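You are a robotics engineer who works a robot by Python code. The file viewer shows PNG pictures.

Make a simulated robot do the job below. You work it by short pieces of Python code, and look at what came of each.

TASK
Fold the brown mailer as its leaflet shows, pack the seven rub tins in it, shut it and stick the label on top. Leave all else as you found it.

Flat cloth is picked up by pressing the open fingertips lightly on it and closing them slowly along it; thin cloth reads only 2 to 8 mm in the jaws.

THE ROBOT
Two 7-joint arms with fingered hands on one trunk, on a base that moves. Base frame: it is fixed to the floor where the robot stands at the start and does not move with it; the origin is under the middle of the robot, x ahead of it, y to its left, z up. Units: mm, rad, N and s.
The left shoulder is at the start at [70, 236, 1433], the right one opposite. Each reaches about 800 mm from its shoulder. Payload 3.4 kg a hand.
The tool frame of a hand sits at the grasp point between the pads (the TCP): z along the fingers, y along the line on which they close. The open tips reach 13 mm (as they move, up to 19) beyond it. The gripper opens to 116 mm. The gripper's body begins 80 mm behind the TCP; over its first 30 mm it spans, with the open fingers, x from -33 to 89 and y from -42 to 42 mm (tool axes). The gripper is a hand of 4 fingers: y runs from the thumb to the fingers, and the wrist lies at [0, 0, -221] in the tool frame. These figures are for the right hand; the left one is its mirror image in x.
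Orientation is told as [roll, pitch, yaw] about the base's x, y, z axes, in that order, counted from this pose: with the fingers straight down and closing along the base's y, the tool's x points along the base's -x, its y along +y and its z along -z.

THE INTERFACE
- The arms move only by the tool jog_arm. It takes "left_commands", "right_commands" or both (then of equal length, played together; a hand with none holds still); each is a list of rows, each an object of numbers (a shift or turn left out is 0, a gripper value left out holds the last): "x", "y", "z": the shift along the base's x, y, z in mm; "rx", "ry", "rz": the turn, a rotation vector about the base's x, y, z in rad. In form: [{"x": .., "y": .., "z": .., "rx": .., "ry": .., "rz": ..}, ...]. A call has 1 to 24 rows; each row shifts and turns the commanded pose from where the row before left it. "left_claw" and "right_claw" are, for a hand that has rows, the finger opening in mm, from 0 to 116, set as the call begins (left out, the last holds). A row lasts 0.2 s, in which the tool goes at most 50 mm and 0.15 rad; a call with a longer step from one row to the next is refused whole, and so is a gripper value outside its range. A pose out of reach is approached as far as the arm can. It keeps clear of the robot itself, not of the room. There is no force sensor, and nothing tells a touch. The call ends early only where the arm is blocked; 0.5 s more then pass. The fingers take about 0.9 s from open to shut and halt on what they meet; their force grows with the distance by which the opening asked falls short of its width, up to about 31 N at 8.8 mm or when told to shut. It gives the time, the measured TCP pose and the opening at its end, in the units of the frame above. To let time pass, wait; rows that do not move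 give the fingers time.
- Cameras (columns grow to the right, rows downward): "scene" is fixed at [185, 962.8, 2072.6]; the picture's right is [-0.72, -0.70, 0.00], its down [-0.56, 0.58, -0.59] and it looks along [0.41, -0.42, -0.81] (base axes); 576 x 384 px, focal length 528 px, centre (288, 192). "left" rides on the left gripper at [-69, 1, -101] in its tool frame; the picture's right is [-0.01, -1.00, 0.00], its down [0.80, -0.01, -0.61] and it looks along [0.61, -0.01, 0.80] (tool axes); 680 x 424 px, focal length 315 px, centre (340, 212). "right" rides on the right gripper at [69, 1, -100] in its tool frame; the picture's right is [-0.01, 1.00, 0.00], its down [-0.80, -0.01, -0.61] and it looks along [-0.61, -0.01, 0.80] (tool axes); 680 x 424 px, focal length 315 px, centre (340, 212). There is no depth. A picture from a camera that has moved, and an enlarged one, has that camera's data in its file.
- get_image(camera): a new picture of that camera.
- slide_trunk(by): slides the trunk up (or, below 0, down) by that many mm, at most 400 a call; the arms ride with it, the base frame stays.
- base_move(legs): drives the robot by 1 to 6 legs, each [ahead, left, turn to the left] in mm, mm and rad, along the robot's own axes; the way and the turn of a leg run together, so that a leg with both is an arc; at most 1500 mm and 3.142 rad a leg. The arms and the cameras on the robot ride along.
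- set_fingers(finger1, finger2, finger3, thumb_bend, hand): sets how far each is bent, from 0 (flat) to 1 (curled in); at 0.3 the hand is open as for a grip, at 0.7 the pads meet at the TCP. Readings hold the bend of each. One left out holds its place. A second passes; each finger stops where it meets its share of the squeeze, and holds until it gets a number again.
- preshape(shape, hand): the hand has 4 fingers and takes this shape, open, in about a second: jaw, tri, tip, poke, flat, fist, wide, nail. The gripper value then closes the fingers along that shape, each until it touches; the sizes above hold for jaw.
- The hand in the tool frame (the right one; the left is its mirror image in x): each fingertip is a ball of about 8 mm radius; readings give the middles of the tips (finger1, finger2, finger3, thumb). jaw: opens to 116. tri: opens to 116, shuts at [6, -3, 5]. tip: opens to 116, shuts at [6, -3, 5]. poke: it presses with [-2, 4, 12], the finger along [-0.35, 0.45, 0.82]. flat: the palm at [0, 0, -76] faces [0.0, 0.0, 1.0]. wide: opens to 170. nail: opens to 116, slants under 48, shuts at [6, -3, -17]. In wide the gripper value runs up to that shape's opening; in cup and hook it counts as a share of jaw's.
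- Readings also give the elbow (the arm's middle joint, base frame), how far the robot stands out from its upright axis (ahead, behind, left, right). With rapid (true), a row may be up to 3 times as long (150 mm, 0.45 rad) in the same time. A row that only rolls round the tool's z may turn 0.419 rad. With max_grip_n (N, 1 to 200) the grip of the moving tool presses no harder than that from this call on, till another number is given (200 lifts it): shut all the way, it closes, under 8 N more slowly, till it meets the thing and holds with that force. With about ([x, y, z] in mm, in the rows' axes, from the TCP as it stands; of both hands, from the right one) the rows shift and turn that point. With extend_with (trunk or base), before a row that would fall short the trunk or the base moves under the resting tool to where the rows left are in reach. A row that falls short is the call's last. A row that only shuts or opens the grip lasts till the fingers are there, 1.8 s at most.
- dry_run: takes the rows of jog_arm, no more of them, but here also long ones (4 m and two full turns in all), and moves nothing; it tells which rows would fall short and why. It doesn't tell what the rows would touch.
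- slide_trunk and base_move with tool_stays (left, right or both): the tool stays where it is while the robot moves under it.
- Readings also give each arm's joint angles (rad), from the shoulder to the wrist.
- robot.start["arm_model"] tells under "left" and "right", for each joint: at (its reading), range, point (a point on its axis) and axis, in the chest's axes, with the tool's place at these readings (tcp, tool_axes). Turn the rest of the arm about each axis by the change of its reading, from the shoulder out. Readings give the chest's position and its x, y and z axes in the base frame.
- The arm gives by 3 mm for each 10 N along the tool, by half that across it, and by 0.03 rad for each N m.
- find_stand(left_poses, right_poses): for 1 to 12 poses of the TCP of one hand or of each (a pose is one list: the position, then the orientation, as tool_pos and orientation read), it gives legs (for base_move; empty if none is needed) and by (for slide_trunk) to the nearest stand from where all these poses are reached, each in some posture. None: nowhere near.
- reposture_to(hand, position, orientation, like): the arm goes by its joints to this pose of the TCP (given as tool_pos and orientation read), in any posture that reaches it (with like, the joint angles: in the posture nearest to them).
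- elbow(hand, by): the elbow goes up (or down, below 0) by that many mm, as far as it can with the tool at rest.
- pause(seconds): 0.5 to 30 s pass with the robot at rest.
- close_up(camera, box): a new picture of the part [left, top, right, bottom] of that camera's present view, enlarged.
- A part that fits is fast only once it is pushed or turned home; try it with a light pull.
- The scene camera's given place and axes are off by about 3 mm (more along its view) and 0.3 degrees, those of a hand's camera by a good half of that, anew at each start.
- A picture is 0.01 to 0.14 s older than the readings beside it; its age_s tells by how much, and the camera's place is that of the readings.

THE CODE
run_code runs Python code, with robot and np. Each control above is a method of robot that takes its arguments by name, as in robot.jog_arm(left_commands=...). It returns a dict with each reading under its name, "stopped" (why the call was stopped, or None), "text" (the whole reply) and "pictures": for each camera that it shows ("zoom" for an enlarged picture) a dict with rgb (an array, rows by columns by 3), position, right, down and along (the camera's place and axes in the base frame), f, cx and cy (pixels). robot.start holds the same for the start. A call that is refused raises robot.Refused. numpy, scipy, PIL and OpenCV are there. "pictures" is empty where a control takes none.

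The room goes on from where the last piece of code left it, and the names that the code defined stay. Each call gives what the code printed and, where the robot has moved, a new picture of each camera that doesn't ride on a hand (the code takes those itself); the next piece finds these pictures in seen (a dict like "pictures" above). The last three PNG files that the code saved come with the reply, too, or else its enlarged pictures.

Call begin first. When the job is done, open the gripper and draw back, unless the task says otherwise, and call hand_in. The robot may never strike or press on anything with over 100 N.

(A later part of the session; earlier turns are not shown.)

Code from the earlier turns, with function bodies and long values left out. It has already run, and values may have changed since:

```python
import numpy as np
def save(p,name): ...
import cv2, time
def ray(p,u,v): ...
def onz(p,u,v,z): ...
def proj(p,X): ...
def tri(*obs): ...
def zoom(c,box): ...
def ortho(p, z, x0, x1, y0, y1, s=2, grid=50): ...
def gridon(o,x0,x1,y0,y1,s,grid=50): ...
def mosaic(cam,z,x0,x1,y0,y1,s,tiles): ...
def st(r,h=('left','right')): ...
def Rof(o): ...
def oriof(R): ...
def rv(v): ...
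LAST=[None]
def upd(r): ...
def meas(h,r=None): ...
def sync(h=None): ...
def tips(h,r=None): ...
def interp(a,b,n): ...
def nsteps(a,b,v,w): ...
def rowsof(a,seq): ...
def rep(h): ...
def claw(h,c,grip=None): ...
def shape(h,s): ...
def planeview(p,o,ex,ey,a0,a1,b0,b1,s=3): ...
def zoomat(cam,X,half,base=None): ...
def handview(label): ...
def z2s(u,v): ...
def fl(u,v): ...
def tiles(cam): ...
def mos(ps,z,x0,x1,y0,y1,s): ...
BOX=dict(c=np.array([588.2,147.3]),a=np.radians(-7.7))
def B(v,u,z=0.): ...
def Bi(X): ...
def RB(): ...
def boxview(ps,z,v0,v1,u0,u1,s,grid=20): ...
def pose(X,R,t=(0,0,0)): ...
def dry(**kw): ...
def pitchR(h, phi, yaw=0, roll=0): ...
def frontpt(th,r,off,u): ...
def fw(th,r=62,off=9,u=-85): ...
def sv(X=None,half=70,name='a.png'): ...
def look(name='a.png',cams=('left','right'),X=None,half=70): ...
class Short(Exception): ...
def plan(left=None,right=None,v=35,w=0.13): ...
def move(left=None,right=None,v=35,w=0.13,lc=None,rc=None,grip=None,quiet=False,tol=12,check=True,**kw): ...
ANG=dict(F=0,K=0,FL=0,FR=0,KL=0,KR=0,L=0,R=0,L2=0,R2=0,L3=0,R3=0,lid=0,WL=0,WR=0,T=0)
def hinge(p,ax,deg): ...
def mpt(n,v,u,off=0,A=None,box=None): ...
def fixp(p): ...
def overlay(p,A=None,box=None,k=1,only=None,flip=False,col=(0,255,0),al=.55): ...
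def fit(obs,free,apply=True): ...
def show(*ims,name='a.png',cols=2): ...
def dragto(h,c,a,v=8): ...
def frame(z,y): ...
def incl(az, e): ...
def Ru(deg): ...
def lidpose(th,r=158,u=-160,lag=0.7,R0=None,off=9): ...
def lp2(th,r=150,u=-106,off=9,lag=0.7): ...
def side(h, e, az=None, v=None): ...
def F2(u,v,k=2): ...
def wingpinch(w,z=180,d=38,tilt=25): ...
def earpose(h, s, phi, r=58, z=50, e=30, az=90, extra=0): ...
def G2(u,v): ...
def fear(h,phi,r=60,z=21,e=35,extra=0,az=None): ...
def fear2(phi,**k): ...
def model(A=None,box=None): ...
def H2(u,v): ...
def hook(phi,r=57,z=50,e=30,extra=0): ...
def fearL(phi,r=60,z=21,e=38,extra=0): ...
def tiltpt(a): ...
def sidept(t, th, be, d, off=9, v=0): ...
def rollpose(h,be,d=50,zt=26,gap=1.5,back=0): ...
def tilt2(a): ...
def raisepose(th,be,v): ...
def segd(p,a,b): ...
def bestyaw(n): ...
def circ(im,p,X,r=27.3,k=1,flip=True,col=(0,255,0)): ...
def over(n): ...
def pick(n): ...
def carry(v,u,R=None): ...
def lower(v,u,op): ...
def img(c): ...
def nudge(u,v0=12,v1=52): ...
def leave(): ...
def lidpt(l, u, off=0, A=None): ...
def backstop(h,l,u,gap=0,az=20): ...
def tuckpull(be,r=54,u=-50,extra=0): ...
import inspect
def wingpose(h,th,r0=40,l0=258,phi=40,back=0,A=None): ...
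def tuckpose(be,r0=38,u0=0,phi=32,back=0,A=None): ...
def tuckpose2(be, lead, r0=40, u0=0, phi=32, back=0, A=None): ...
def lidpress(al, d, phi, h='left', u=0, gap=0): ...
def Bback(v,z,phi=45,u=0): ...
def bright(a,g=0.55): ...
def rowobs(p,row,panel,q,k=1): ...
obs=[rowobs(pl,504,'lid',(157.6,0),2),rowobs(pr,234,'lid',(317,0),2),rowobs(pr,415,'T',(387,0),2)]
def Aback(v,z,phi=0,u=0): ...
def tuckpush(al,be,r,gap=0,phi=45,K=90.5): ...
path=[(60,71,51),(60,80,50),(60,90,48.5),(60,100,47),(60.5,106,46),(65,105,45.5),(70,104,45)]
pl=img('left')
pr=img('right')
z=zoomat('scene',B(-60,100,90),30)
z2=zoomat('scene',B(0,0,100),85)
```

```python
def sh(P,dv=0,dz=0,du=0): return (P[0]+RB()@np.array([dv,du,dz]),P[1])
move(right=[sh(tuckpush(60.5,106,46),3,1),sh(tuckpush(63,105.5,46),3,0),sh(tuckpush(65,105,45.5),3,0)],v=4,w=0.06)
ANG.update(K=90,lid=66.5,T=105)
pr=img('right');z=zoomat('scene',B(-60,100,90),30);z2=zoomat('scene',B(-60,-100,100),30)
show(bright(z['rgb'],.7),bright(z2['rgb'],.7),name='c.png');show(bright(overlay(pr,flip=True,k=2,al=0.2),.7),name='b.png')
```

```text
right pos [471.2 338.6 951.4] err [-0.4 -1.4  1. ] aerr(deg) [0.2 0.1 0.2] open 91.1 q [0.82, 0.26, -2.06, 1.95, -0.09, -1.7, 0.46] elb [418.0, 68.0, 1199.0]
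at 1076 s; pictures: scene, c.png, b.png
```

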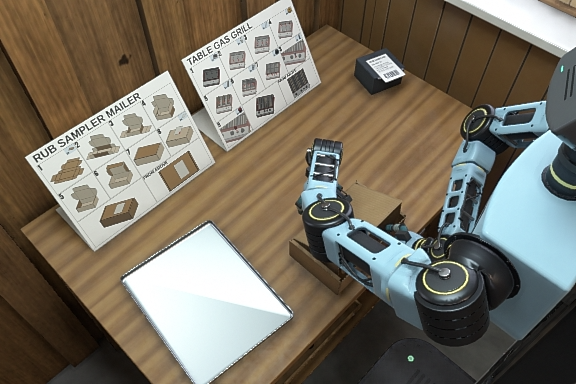

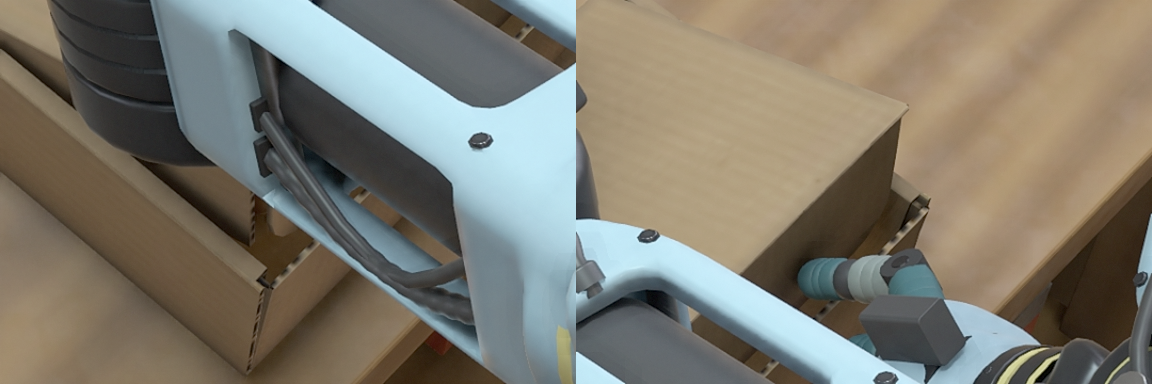

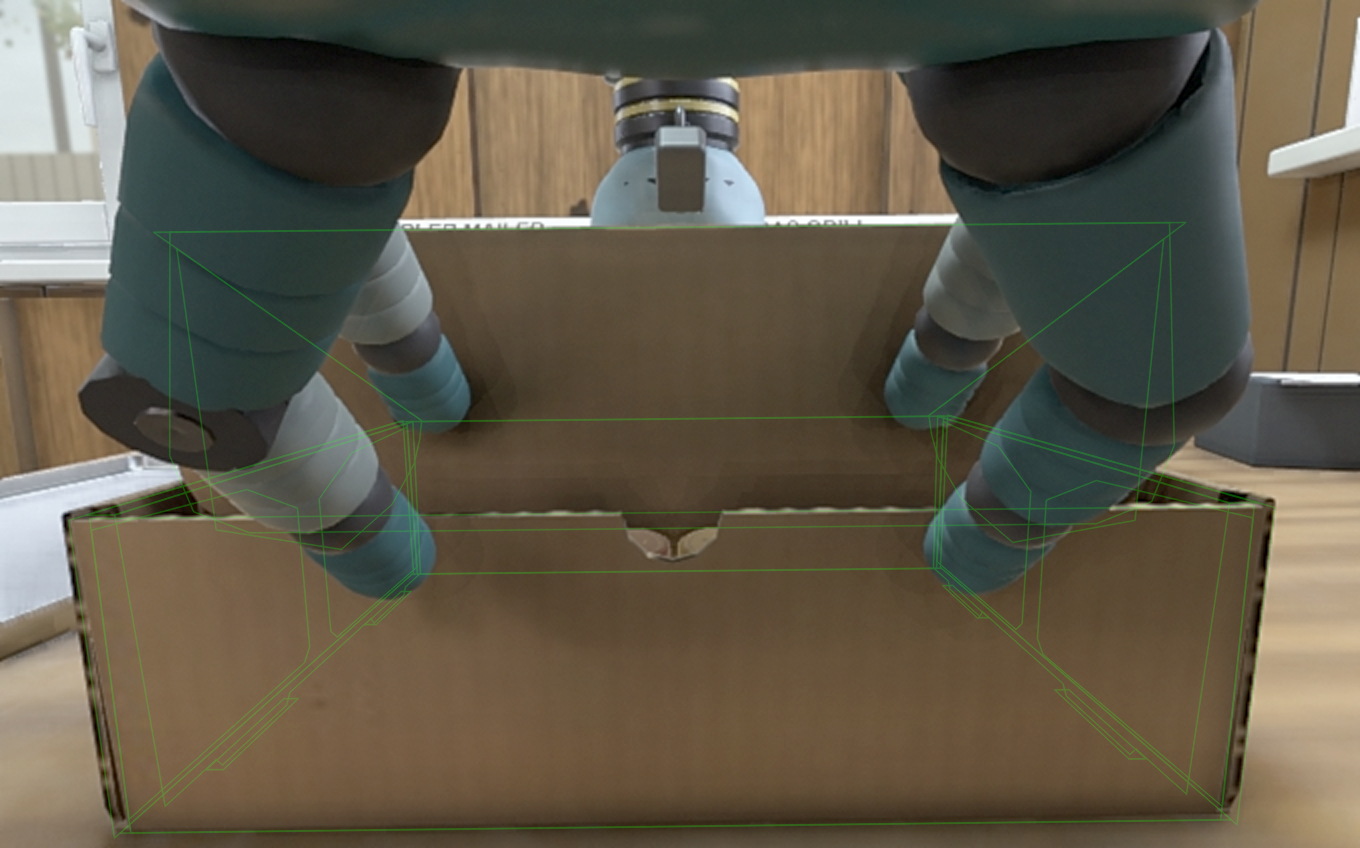

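```python
P=tuckpush(70,104,45)
move(right=[sh(P,1.5,0.5),sh(P,-4,0.5),sh(P,-12,2),sh(P,-30,10)],v=5,w=0.06)
upd(robot.pause(seconds=1))
ANG.update(lid=70.5,T=100)
pr=img('right');z=zoomat('scene',B(-60,100,90),30);z2=zoomat('scene',B(-60,-100,100),30)
show(bright(z['rgb'],.7),bright(z2['rgb'],.7),name='c.png');show(bright(overlay(pr,flip=True,k=2,al=0.2),.7),name='b.png')
```

```text
right pos [435.4 339.8 947.4] err [-1.  -0.2  0.4] aerr(deg) [ 0.2  0.1 -0.1] open 91.1 q [0.75, 0.23, -2.1, 1.96, -0.15, -1.78, 0.49] elb [402.0, 74.0, 1185.0]
at 1079 s; pictures: scene, c.png, b.png
```

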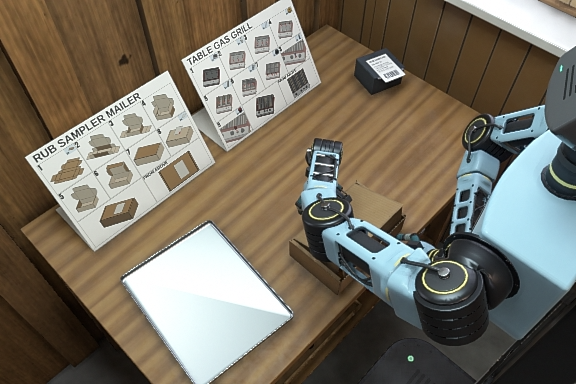

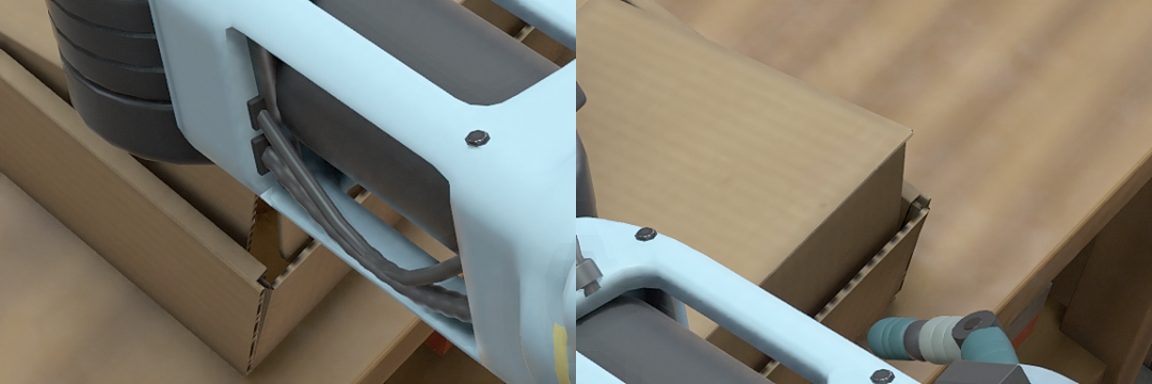

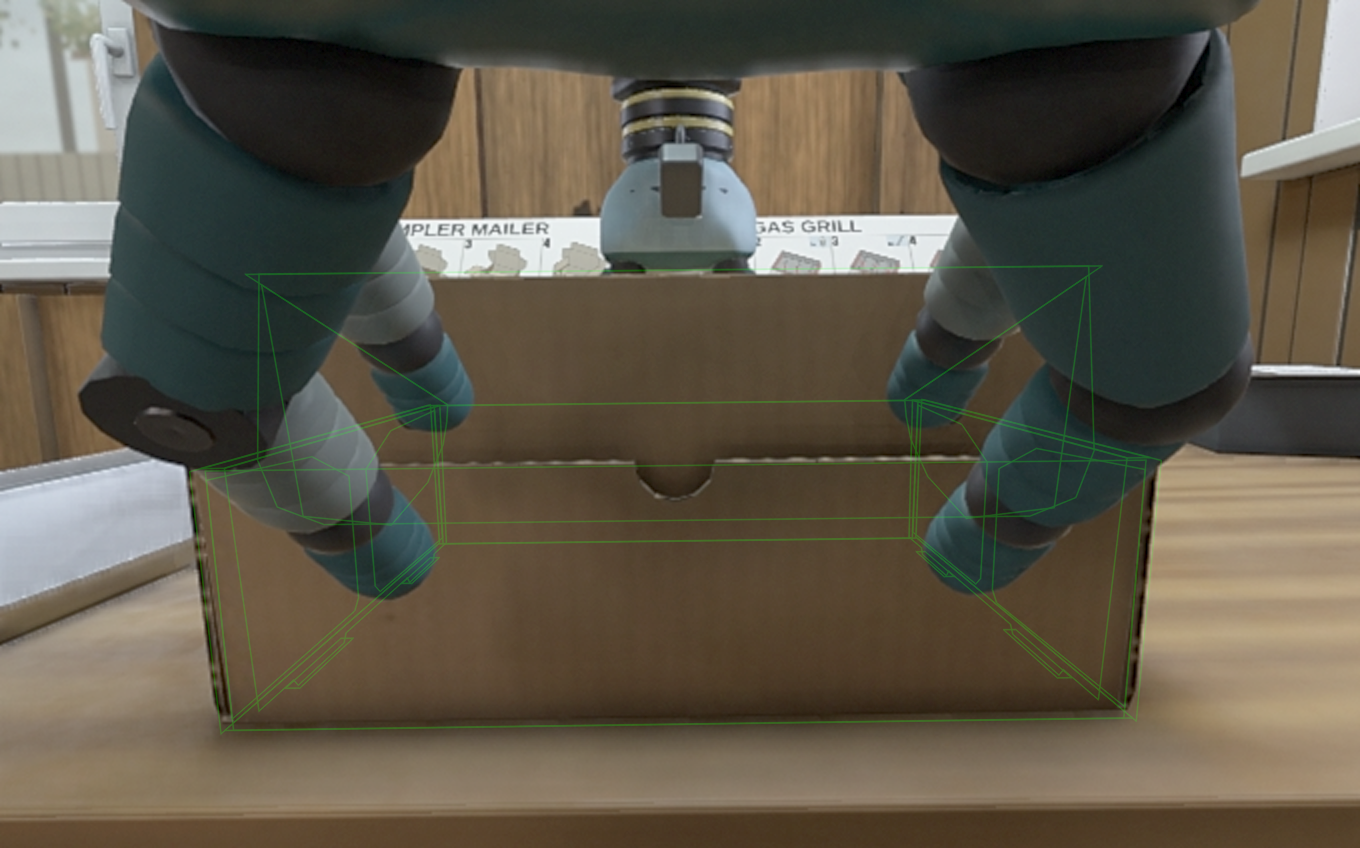

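```python
BOX['c']=np.array([567.,341.]);ANG.update(K=90,lid=71)
move(left=[Aback(106,66,3),Aback(106,125,4),Aback(30,150,10),lidpress(71,128,12,gap=8)],v=25,w=0.08)
move(left=[lidpress(a,128,12) for a in (72,76,80,84,87)],v=5,w=0.05)
ANG.update(lid=87,T=90)
pr=img('right');pl=img('left');z2=zoomat('scene',B(-40,-100,80),30)
show(bright(z2['rgb'],.7),overlay(pl,flip=True,al=.3),name='c.png');show(bright(overlay(pr,flip=True,k=2,al=0.2),.7),name='b.png')
```

```text
left pos [ 550.5  340.6 1000.7] err [-0.6 -0.4 -1.9] aerr(deg) [ 0.2 -0.5  0.1] open 70.7 q [1.25, 0.28, -1.81, 1.81, 0.96, -1.35, 0.09] elb [486.0, 633.0, 1297.0]
left pos [540.3 339.8 959.4] err [ 1.  -1.2 -1.1] aerr(deg) [ 0.2 -0.4  0.1] open 72.6 q [1.17, 0.26, -1.86, 1.74, 0.87, -1.3, 0.11] elb [476.0, 626.0, 1278.0]
at 1085 s; pictures: scene, c.png, b.png
```

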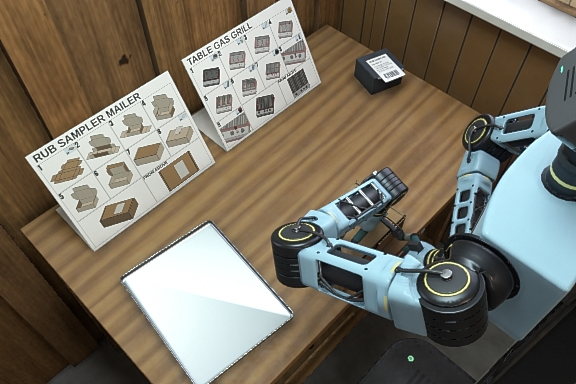

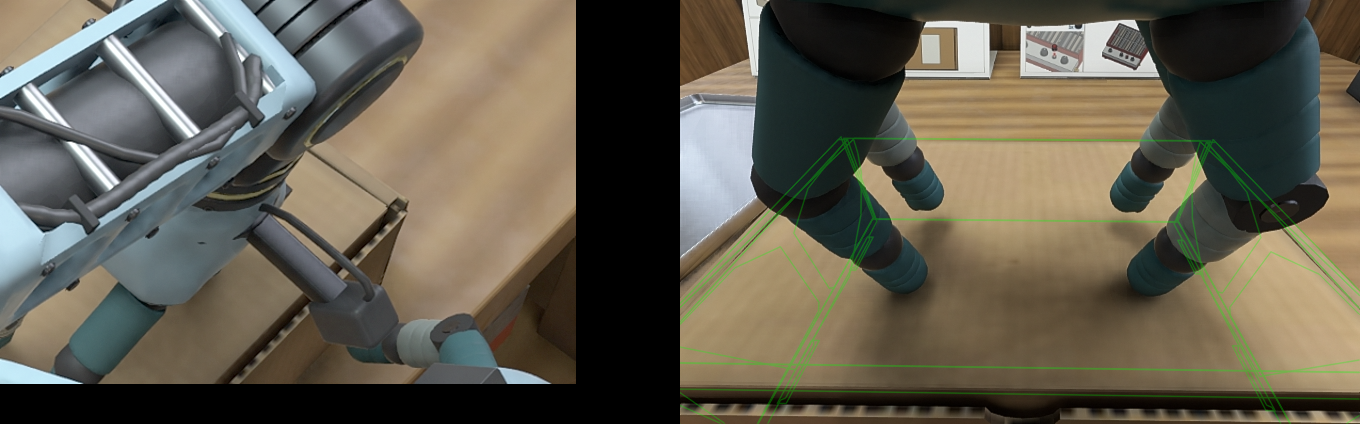

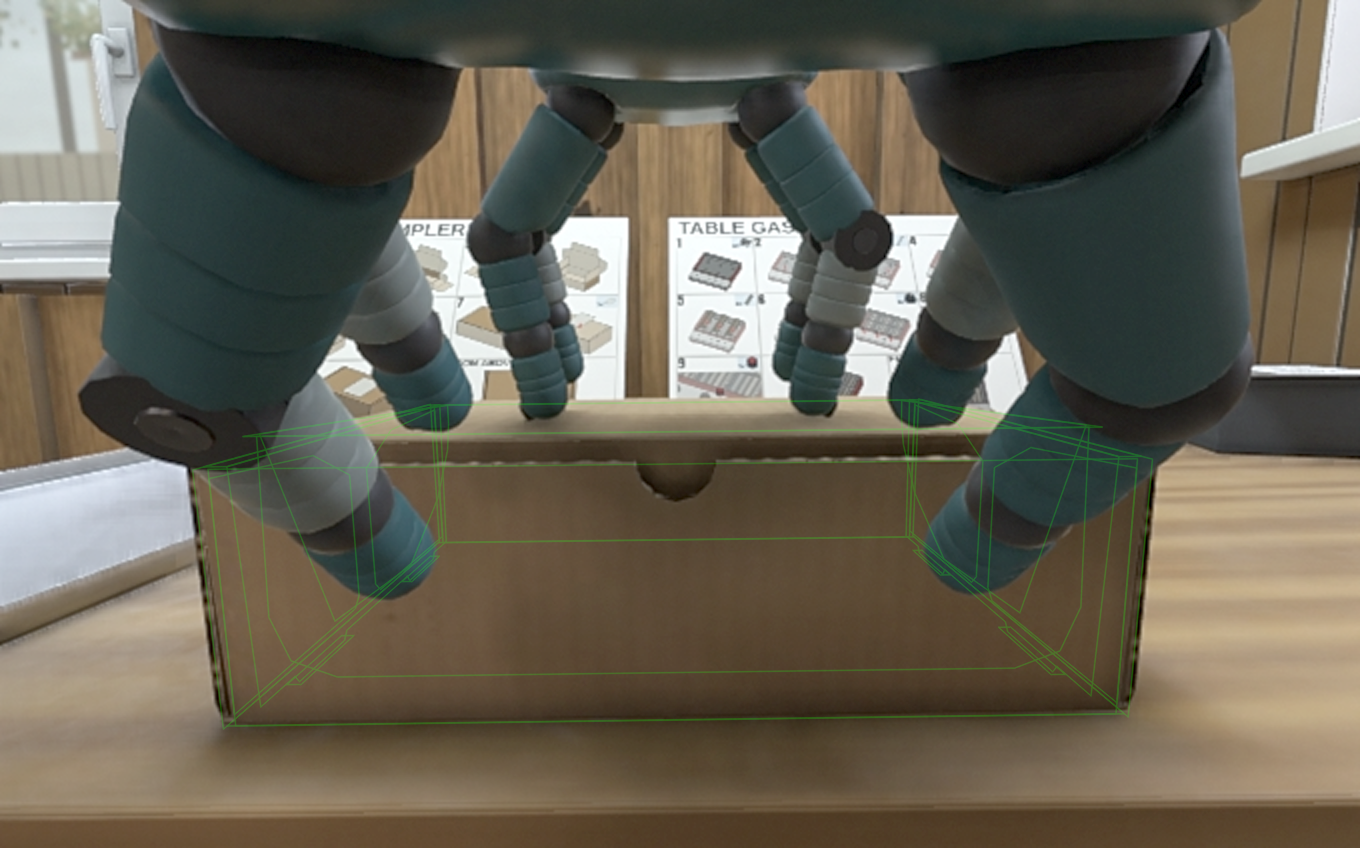

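```python
move(left=[lidpress(a,128,12) for a in (88.5,89.7)],v=3,w=0.05)
ANG.update(lid=90,T=90)
p1=img('right');za=zoomat('right',B(-82,0,76),45,p1)
upd(robot.pause(seconds=20))
move(left=[lidpress(89.7,128,12,gap=g) for g in (4,10,25)],v=4,w=0.05)
upd(robot.pause(seconds=3))
pr=img('right');pl=img('left');zb=zoomat('right',B(-82,0,76),45,pr)
show(bright(za['rgb'][::-1,::-1],.7),bright(zb['rgb'][::-1,::-1],.7),name='c.png');show(bright(overlay(pr,flip=True,k=2,al=0.2),.7),name='b.png')
```

```text
left pos [538.5 341.  953.6] err [-0.2  0.  -0.9] aerr(deg) [ 0.1 -0.4  0.2] open 70.3 q [1.16, 0.26, -1.87, 1.73, 0.86, -1.28, 0.11] elb [473.0, 629.0, 1275.0]
left pos [538.9 339.7 976.6] err [ 0.1 -1.3 -2.9] aerr(deg) [ 0.2 -0.5  0.1] open 70.0 q [1.21, 0.26, -1.86, 1.79, 0.91, -1.32, 0.13] elb [481.0, 629.0, 1288.0]
at 1111 s; pictures: scene, c.png, b.png
```

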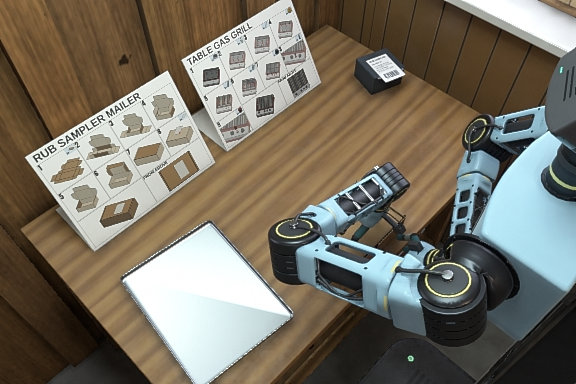

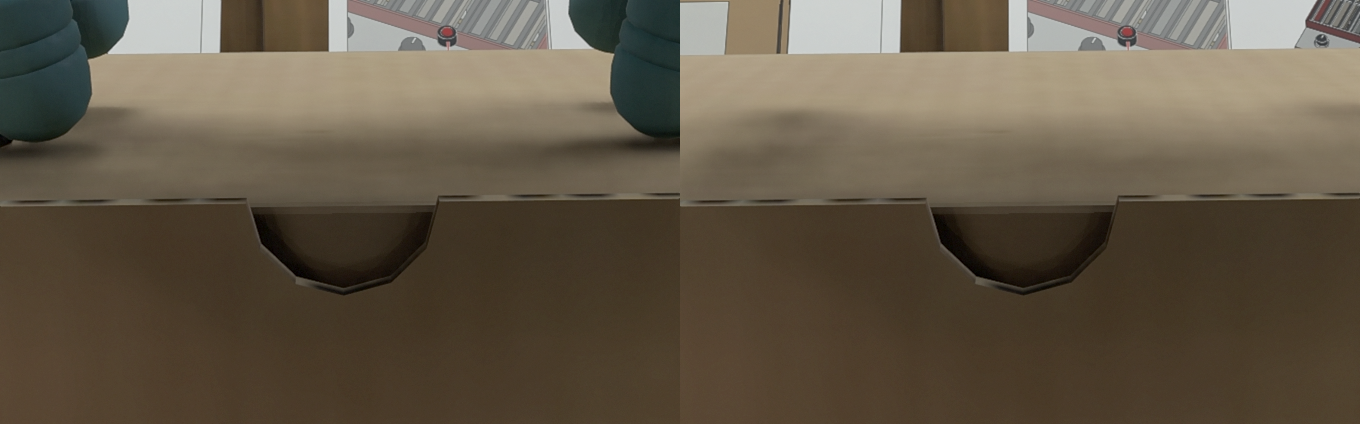

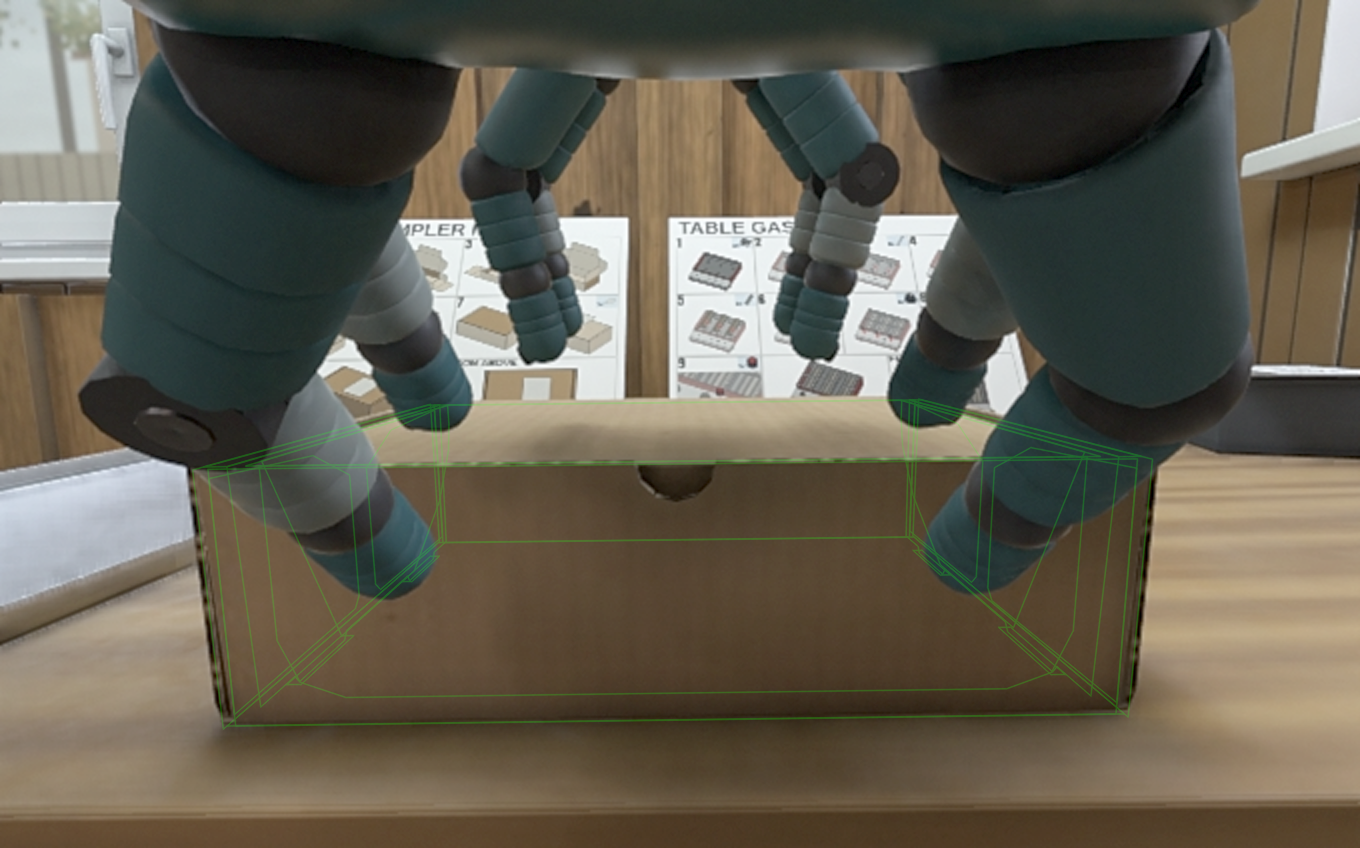

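```python
move(left=[(B(-10,20,190),pitchR('left',15)),(B(20,170,200),pitchR('left',25,-10))],lc=116,v=25,w=0.1)
pl=img('left');show(cv2.resize(pl['rgb'],None,fx=2,fy=2,interpolation=cv2.INTER_CUBIC)[::-1,::-1],name='a.png')
z=zoomat('scene',B(0,0,76),60);show(cv2.resize(z['rgb'],None,fx=2,fy=2,interpolation=cv2.INTER_CUBIC),name='b.png')
zd=zoom('scene',[345,40,420,95]);show(cv2.resize(zd['rgb'],None,fx=2,fy=2,interpolation=cv2.INTER_CUBIC),name='c.png')
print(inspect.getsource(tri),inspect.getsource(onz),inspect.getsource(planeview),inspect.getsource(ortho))
```

```text
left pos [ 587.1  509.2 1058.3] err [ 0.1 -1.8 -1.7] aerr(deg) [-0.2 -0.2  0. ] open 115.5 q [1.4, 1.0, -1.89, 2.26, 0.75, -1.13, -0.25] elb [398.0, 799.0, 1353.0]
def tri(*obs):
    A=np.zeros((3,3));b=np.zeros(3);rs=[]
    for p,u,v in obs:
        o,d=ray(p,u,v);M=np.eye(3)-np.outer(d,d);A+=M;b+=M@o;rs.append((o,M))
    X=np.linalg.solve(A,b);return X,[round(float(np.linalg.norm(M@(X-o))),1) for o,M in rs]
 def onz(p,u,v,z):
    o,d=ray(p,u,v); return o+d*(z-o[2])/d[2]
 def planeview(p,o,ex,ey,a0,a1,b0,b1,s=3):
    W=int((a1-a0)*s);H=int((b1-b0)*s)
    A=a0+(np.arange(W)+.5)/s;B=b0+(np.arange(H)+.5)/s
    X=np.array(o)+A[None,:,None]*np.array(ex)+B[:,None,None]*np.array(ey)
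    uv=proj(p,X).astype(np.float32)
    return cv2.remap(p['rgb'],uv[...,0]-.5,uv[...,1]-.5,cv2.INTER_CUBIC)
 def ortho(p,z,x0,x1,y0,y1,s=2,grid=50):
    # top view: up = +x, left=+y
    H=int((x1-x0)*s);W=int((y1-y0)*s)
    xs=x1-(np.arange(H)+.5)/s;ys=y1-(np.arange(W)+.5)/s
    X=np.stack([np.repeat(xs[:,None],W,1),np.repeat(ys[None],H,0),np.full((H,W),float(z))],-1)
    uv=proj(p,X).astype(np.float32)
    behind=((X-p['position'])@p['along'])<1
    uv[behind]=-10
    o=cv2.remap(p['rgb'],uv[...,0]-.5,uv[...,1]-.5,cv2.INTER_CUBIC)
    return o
at 1114 s; pictures: scene, a.png, b.png, c.png
```

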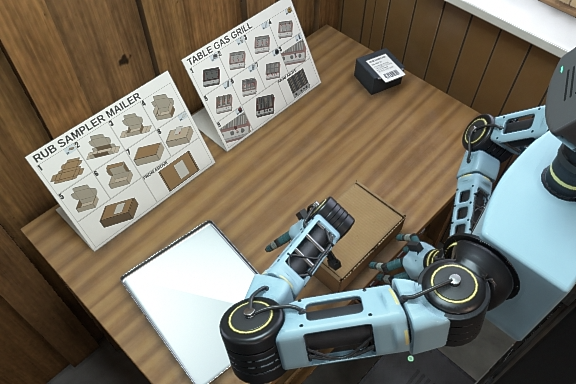

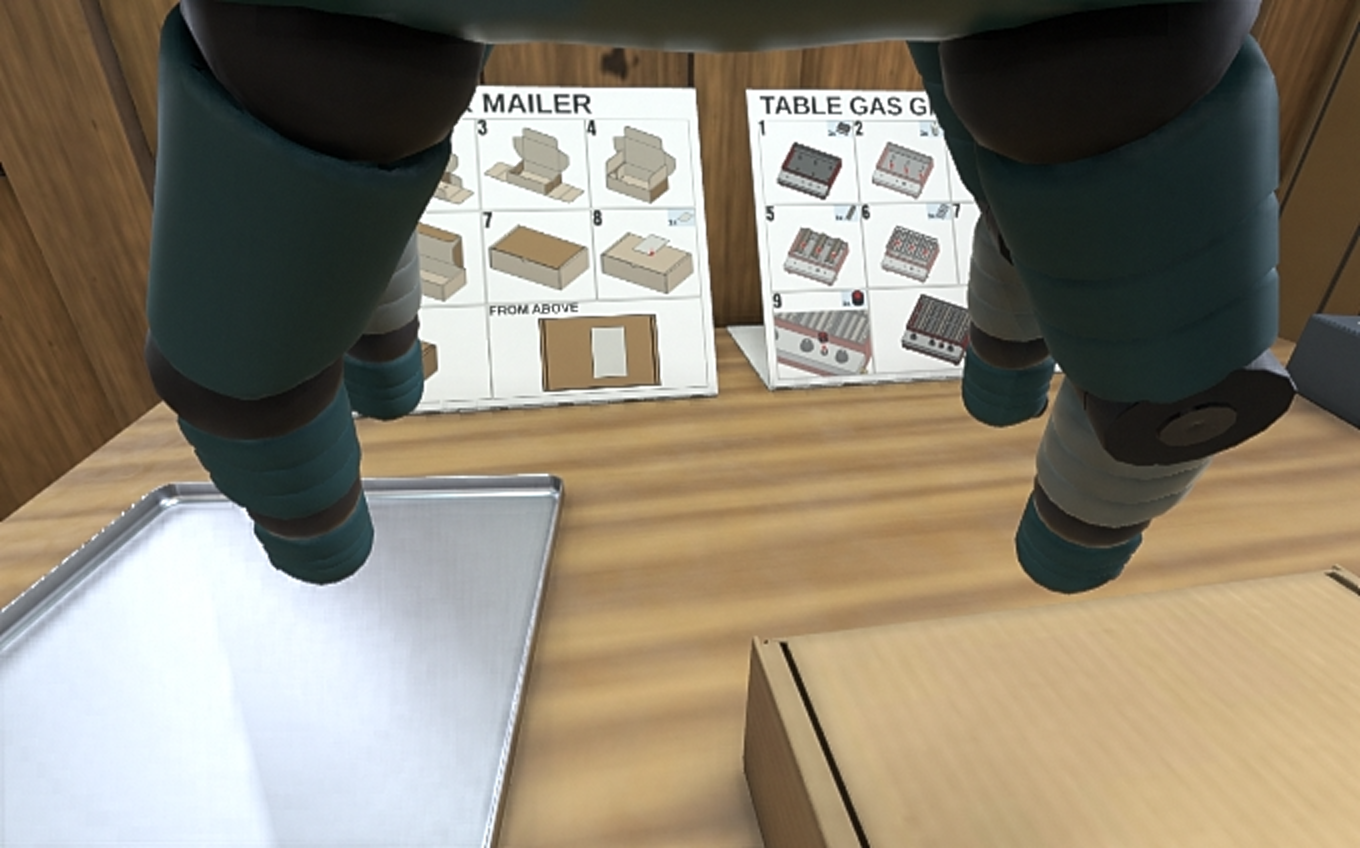

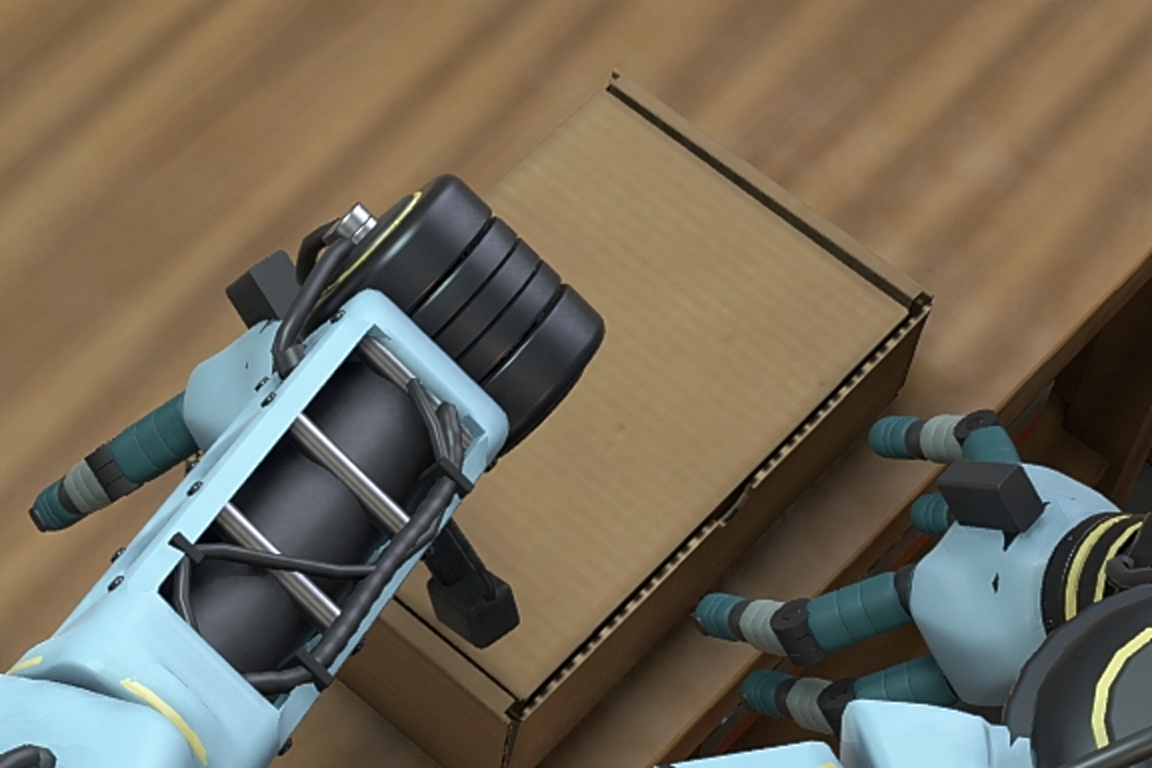

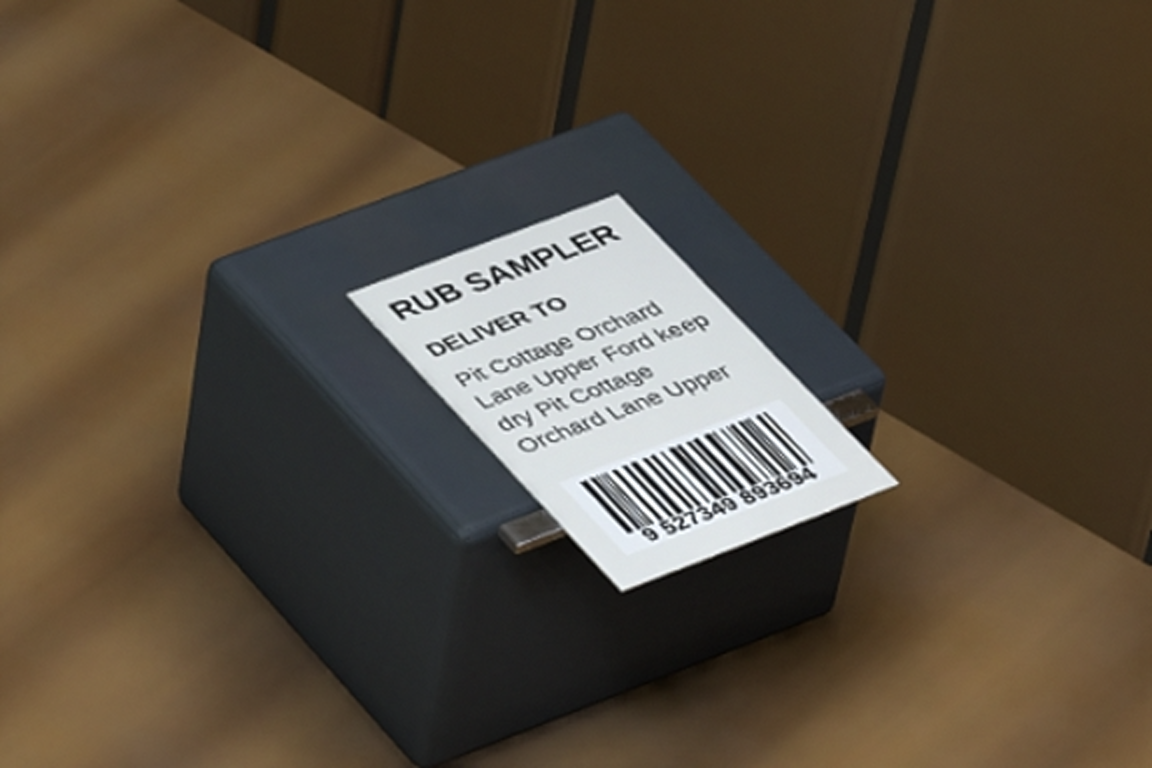

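```python
u,v=F2(600,350);zl=zoom('left',[u-48,v-30,u+48,v+30])
show(cv2.resize(zl['rgb'],None,fx=2,fy=2,interpolation=cv2.INTER_CUBIC)[::-1,::-1],name='a.png')
u,v=F2(600,250);zl2=zoom('left',[u-72,v-45,u+72,v+45])
show(cv2.resize(zl2['rgb'],None,fx=2,fy=2,interpolation=cv2.INTER_CUBIC)[::-1,::-1],name='b.png')
for n,q in dict(botL=(180,495),botF=(425,766),botR=(832,608)).items(): print(n,onz(zd,q[0]/2,q[1]/2,860))
LC=dict(farL=(347,294),farR=(618,194),nearR=(899,485),nearL=(621,591))
for zz in (930,940,950):
    P={n:onz(zd,q[0]/2,q[1]/2,zz) for n,q in LC.items()};print(zz,P,np.linalg.norm(P['farL']-P['farR']),np.linalg.norm(P['farL']-P['nearL']),onz(zd,210/2,265/2,zz),onz(zd,457/2,540/2,zz))
```

```text
botL [ 979.9 -180.5  860. ]
botF [ 878.  -148.1  860. ]
botR [ 842.  -258.4  860. ]
930 {'farL': array([ 950.6, -195.3,  930. ]), 'farR': array([ 927.1, -268. ,  930. ]), 'nearR': array([ 817.9, -231.7,  930. ]), 'nearL': array([ 841.7, -159.2,  930. ])} 76.40657435992169 114.69095103727976 [ 980.3 -180.9  930. ] [ 879.  -146.7  930. ]
940 {'farL': array([ 943.9, -185.1,  940. ]), 'farR': array([ 920.6, -257.2,  940. ]), 'nearR': array([ 812.3, -221.3,  940. ]), 'nearL': array([ 836. , -149.4,  940. ])} 75.73786637497585 113.68717936707787 [ 973.3 -170.9  940. ] [ 872.9 -137.   940. ]
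950 {'farL': array([ 937.2, -175. ,  950. ]), 'farR': array([ 914.1, -246.4,  950. ]), 'nearR': array([ 806.8, -210.8,  950. ]), 'nearL': array([ 830.2, -139.6,  950. ])} 75.06915839003001 112.68340769687588 [ 966.4 -160.8  950. ] [ 866.9 -127.3  950. ]
at 1114 s; pictures: a.png, b.png
```

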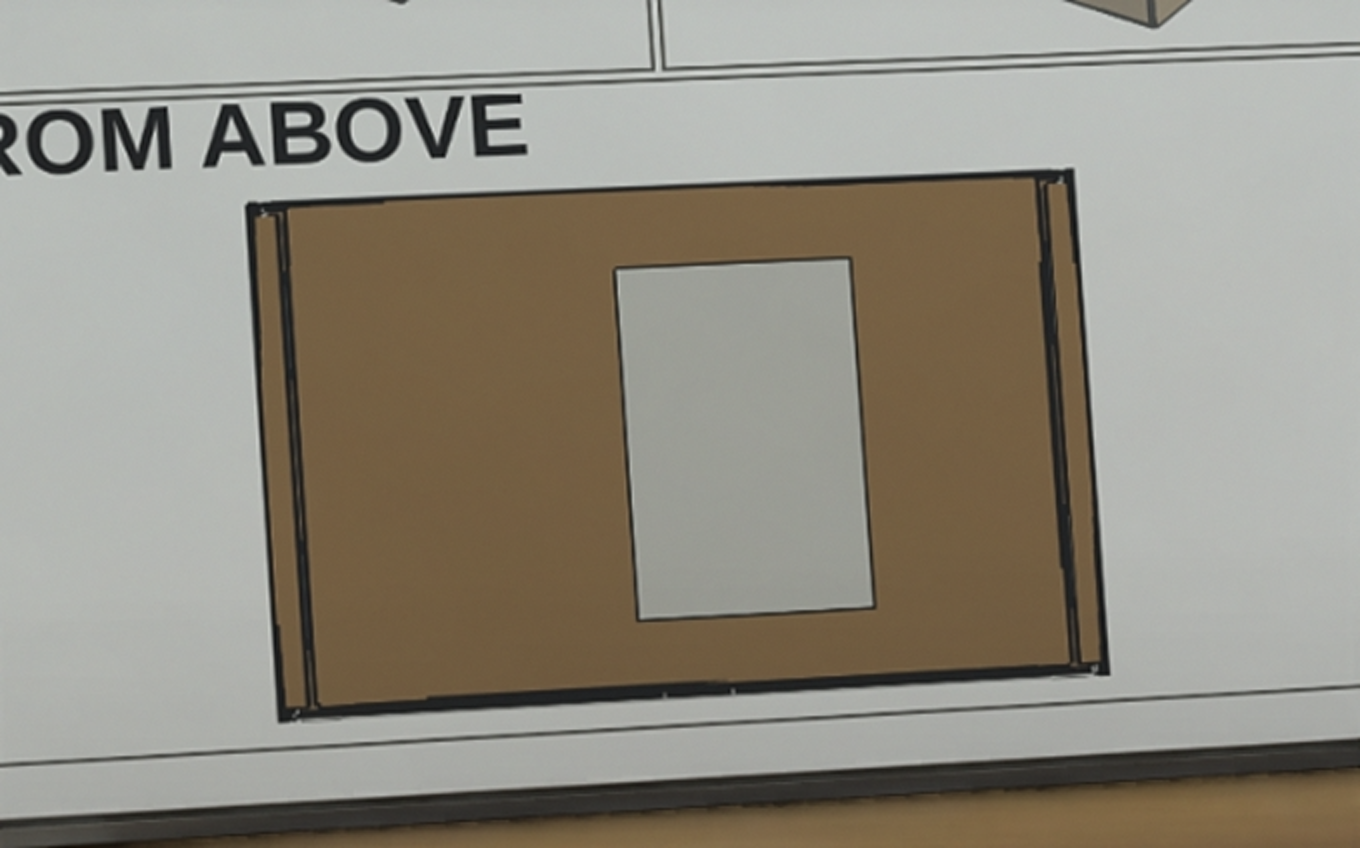

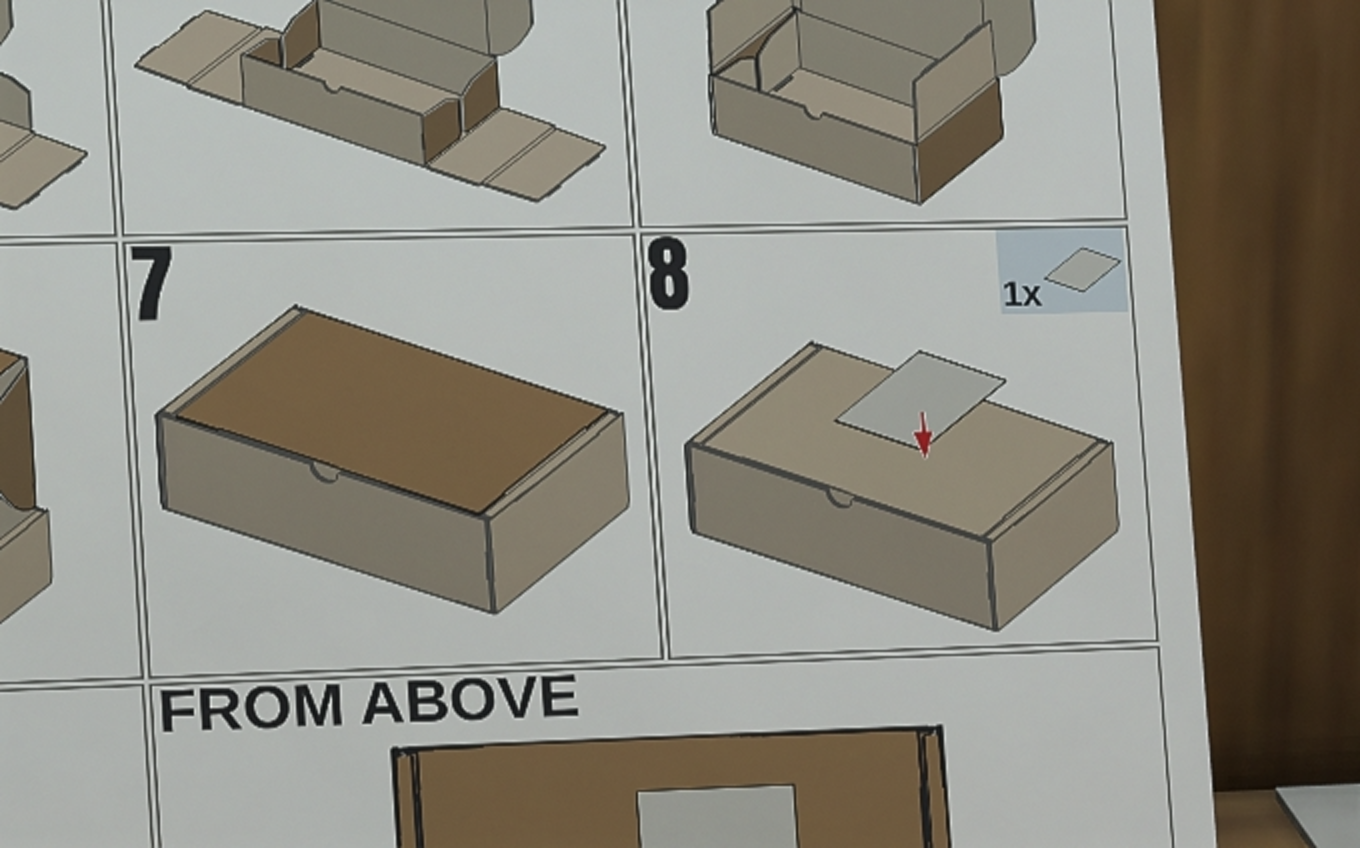

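```python
Hm=cv2.getPerspectiveTransform(np.float32([(249,205),(1072,171),(1108,673),(280,720)]),np.float32([(83,131.3),(83,-131.3),(-83,-131.3),(-83,131.3)]))
LT=cv2.perspectiveTransform(np.float32([[(615,269),(850,257),(875,607),(638,620)]]),Hm)[0];print(LT,LT.mean(0))
move(right=[(B(-115,-30,125),pitchR('right',38)),(B(-40,-200,150),pitchR('right',30,-10))],rc=116,v=25,w=0.1)
move(left=(B(0,200,200),pitchR('left',20,-10)),v=25)
r=upd(robot.slide_trunk(by=-60,tool_stays='both'));print(r['chest position'],r['stopped'])
r=upd(robot.base_move(legs=[[30,-65,0]]));sync();print(r['robot x, y, heading'],r['stopped'],r['stands out']);rep('left');rep('right')
move(right=[([640,-50,1030],pitchR('right',30,-18)),([735,-165,1010],pitchR('right',30,-18))],v=25,w=0.1)
pr=img('right');show(cv2.resize(pr['rgb'],None,fx=2,fy=2,interpolation=cv2.INTER_CUBIC)[::-1,::-1],name='a.png');print(LAST[0]['stands out'])
```

```text
[[ 57.1  17.8]
 [ 57.7 -57.5]
 [-57.2 -57.8]
 [-57.3  17.7]] [  0.1 -19.9]
right pos [ 526.3  141.3 1011.1] err [-0.7  0.3  1.1] aerr(deg) [0.2 0.1 0. ] open 116.3 q [1.15, 1.09, -1.94, 2.4, 0.32, -1.32, 0.22] elb [363.0, -116.0, 1317.0]
left pos [ 567.7  539.3 1058. ] err [ 0.7 -1.7 -2. ] aerr(deg) [-0.1 -0.4  0.1] open 115.5 q [1.48, 1.11, -1.93, 2.31, 0.88, -1.13, -0.36] elb [375.0, 819.0, 1362.0]
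[162.7, 348.4, 1340.9] None
[191.5, 281.8, -0.001] None [448.0, 263.0, 541.0, 537.0]
left pos [ 597.3  474.4 1058.5] err [0. 0. 0.] aerr(deg) [0. 0. 0.] open 115.5 q [1.58, 1.15, -1.88, 2.37, 1.02, -1.2, -0.4] elb [396.0, 758.0, 1337.0]
right pos [ 555.6   76.7 1010.7] err [0. 0. 0.] aerr(deg) [0. 0. 0.] open 116.3 q [1.24, 1.15, -1.88, 2.51, 0.45, -1.39, 0.17] elb [384.0, -190.0, 1292.0]
right pos [ 735.4 -166.8 1008.7] err [ 0.4 -1.8 -1.3] aerr(deg) [-0.   0.2  0.1] open 116.3 q [1.36, 1.3, -1.75, 1.66, 1.03, -0.83, -0.63] elb [355.0, -208.0, 1318.0]
[597.0, 263.0, 538.0, 554.0]
at 1124 s; pictures: scene, a.png
```

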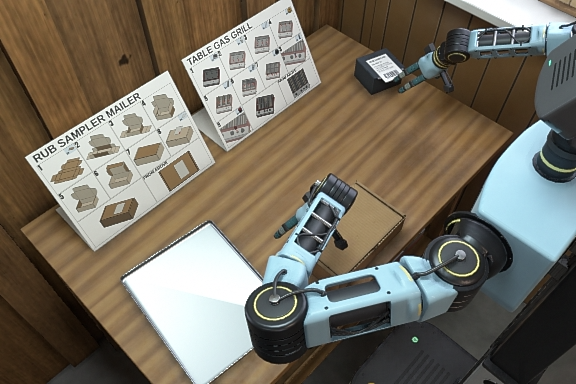

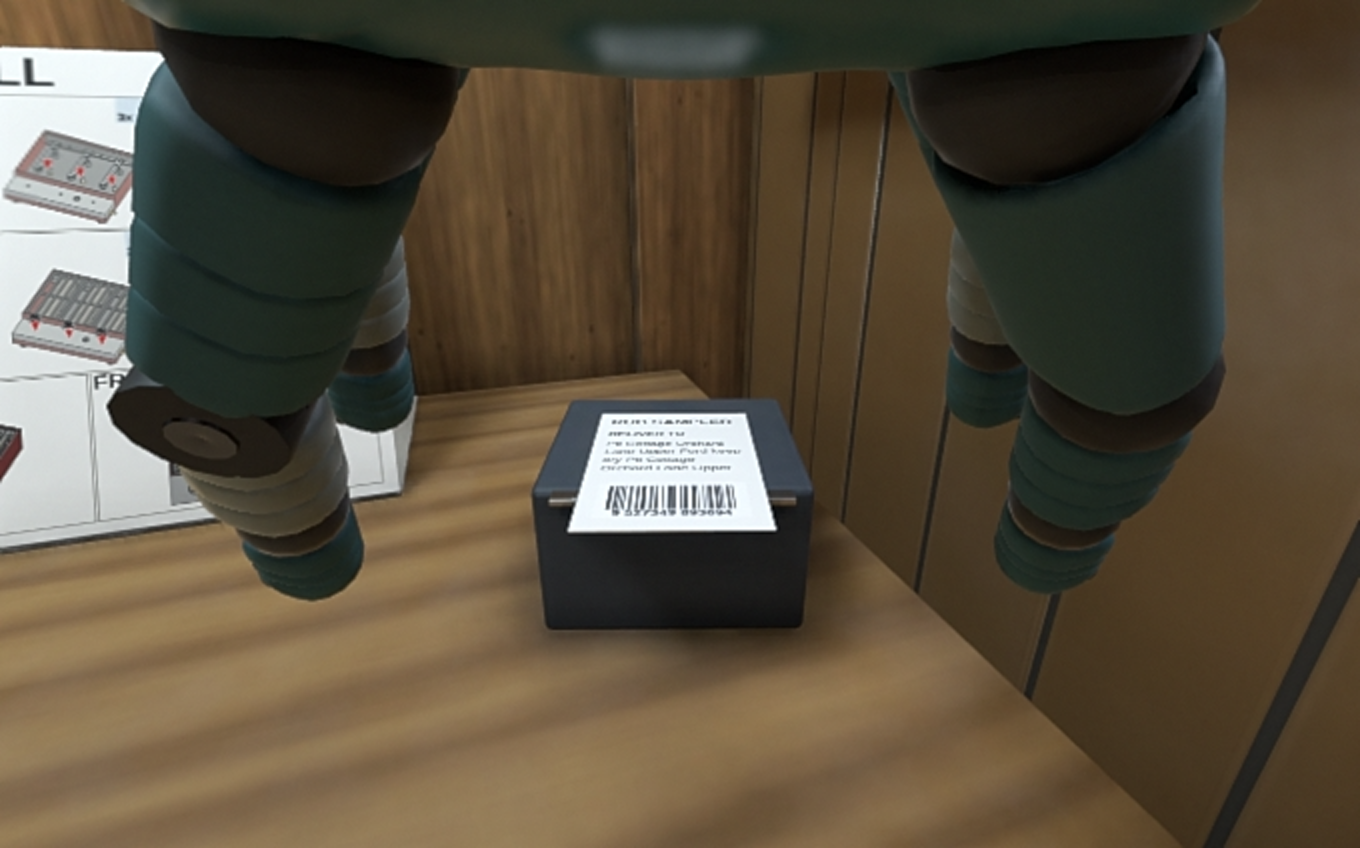

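```python
RC=dict(farL=(603,413),farR=(745,413),nearR=(777,531),nearL=(568,532))
LP={}
for n in LC:
    LP[n],e=tri((zd,LC[n][0]/2,LC[n][1]/2),(pr,*F2(*RC[n])));print(n,LP[n],e)
print('bar L',tri((zd,517/2,551/2),(pr,*F2(549,504))),'bar R',tri((zd,879/2,412/2),(pr,*F2(796,502))))
print('bot',onz(pr,*F2(548,628),860),onz(pr,*F2(801,627),860))
u,v=F2(672,490);zz=zoom('right',[u-80,v-50,u+80,v+50])
show(bright(cv2.resize(zz['rgb'],None,fx=2,fy=2,interpolation=cv2.INTER_CUBIC)[::-1,::-1],.8),name='a.png')
```

```text
farL [ 948.3 -192.1  934.4] [0.9, 0.9]
farR [ 925.7 -266.4  933.2] [1.3, 1.3]
nearR [ 818.9 -233.8  928.7] [0.5, 0.5]
nearL [ 840.  -156.3  932.3] [0.5, 0.5]
bar L (array([ 866.3, -152.3,  930.7]), [0.3, 0.3]) bar R (array([ 837.8, -252. ,  927.9]), [0.7, 0.7])
bot [ 874.5 -147.   860. ] [ 837.4 -260.1  860. ]
at 1124 s; pictures: a.png
```

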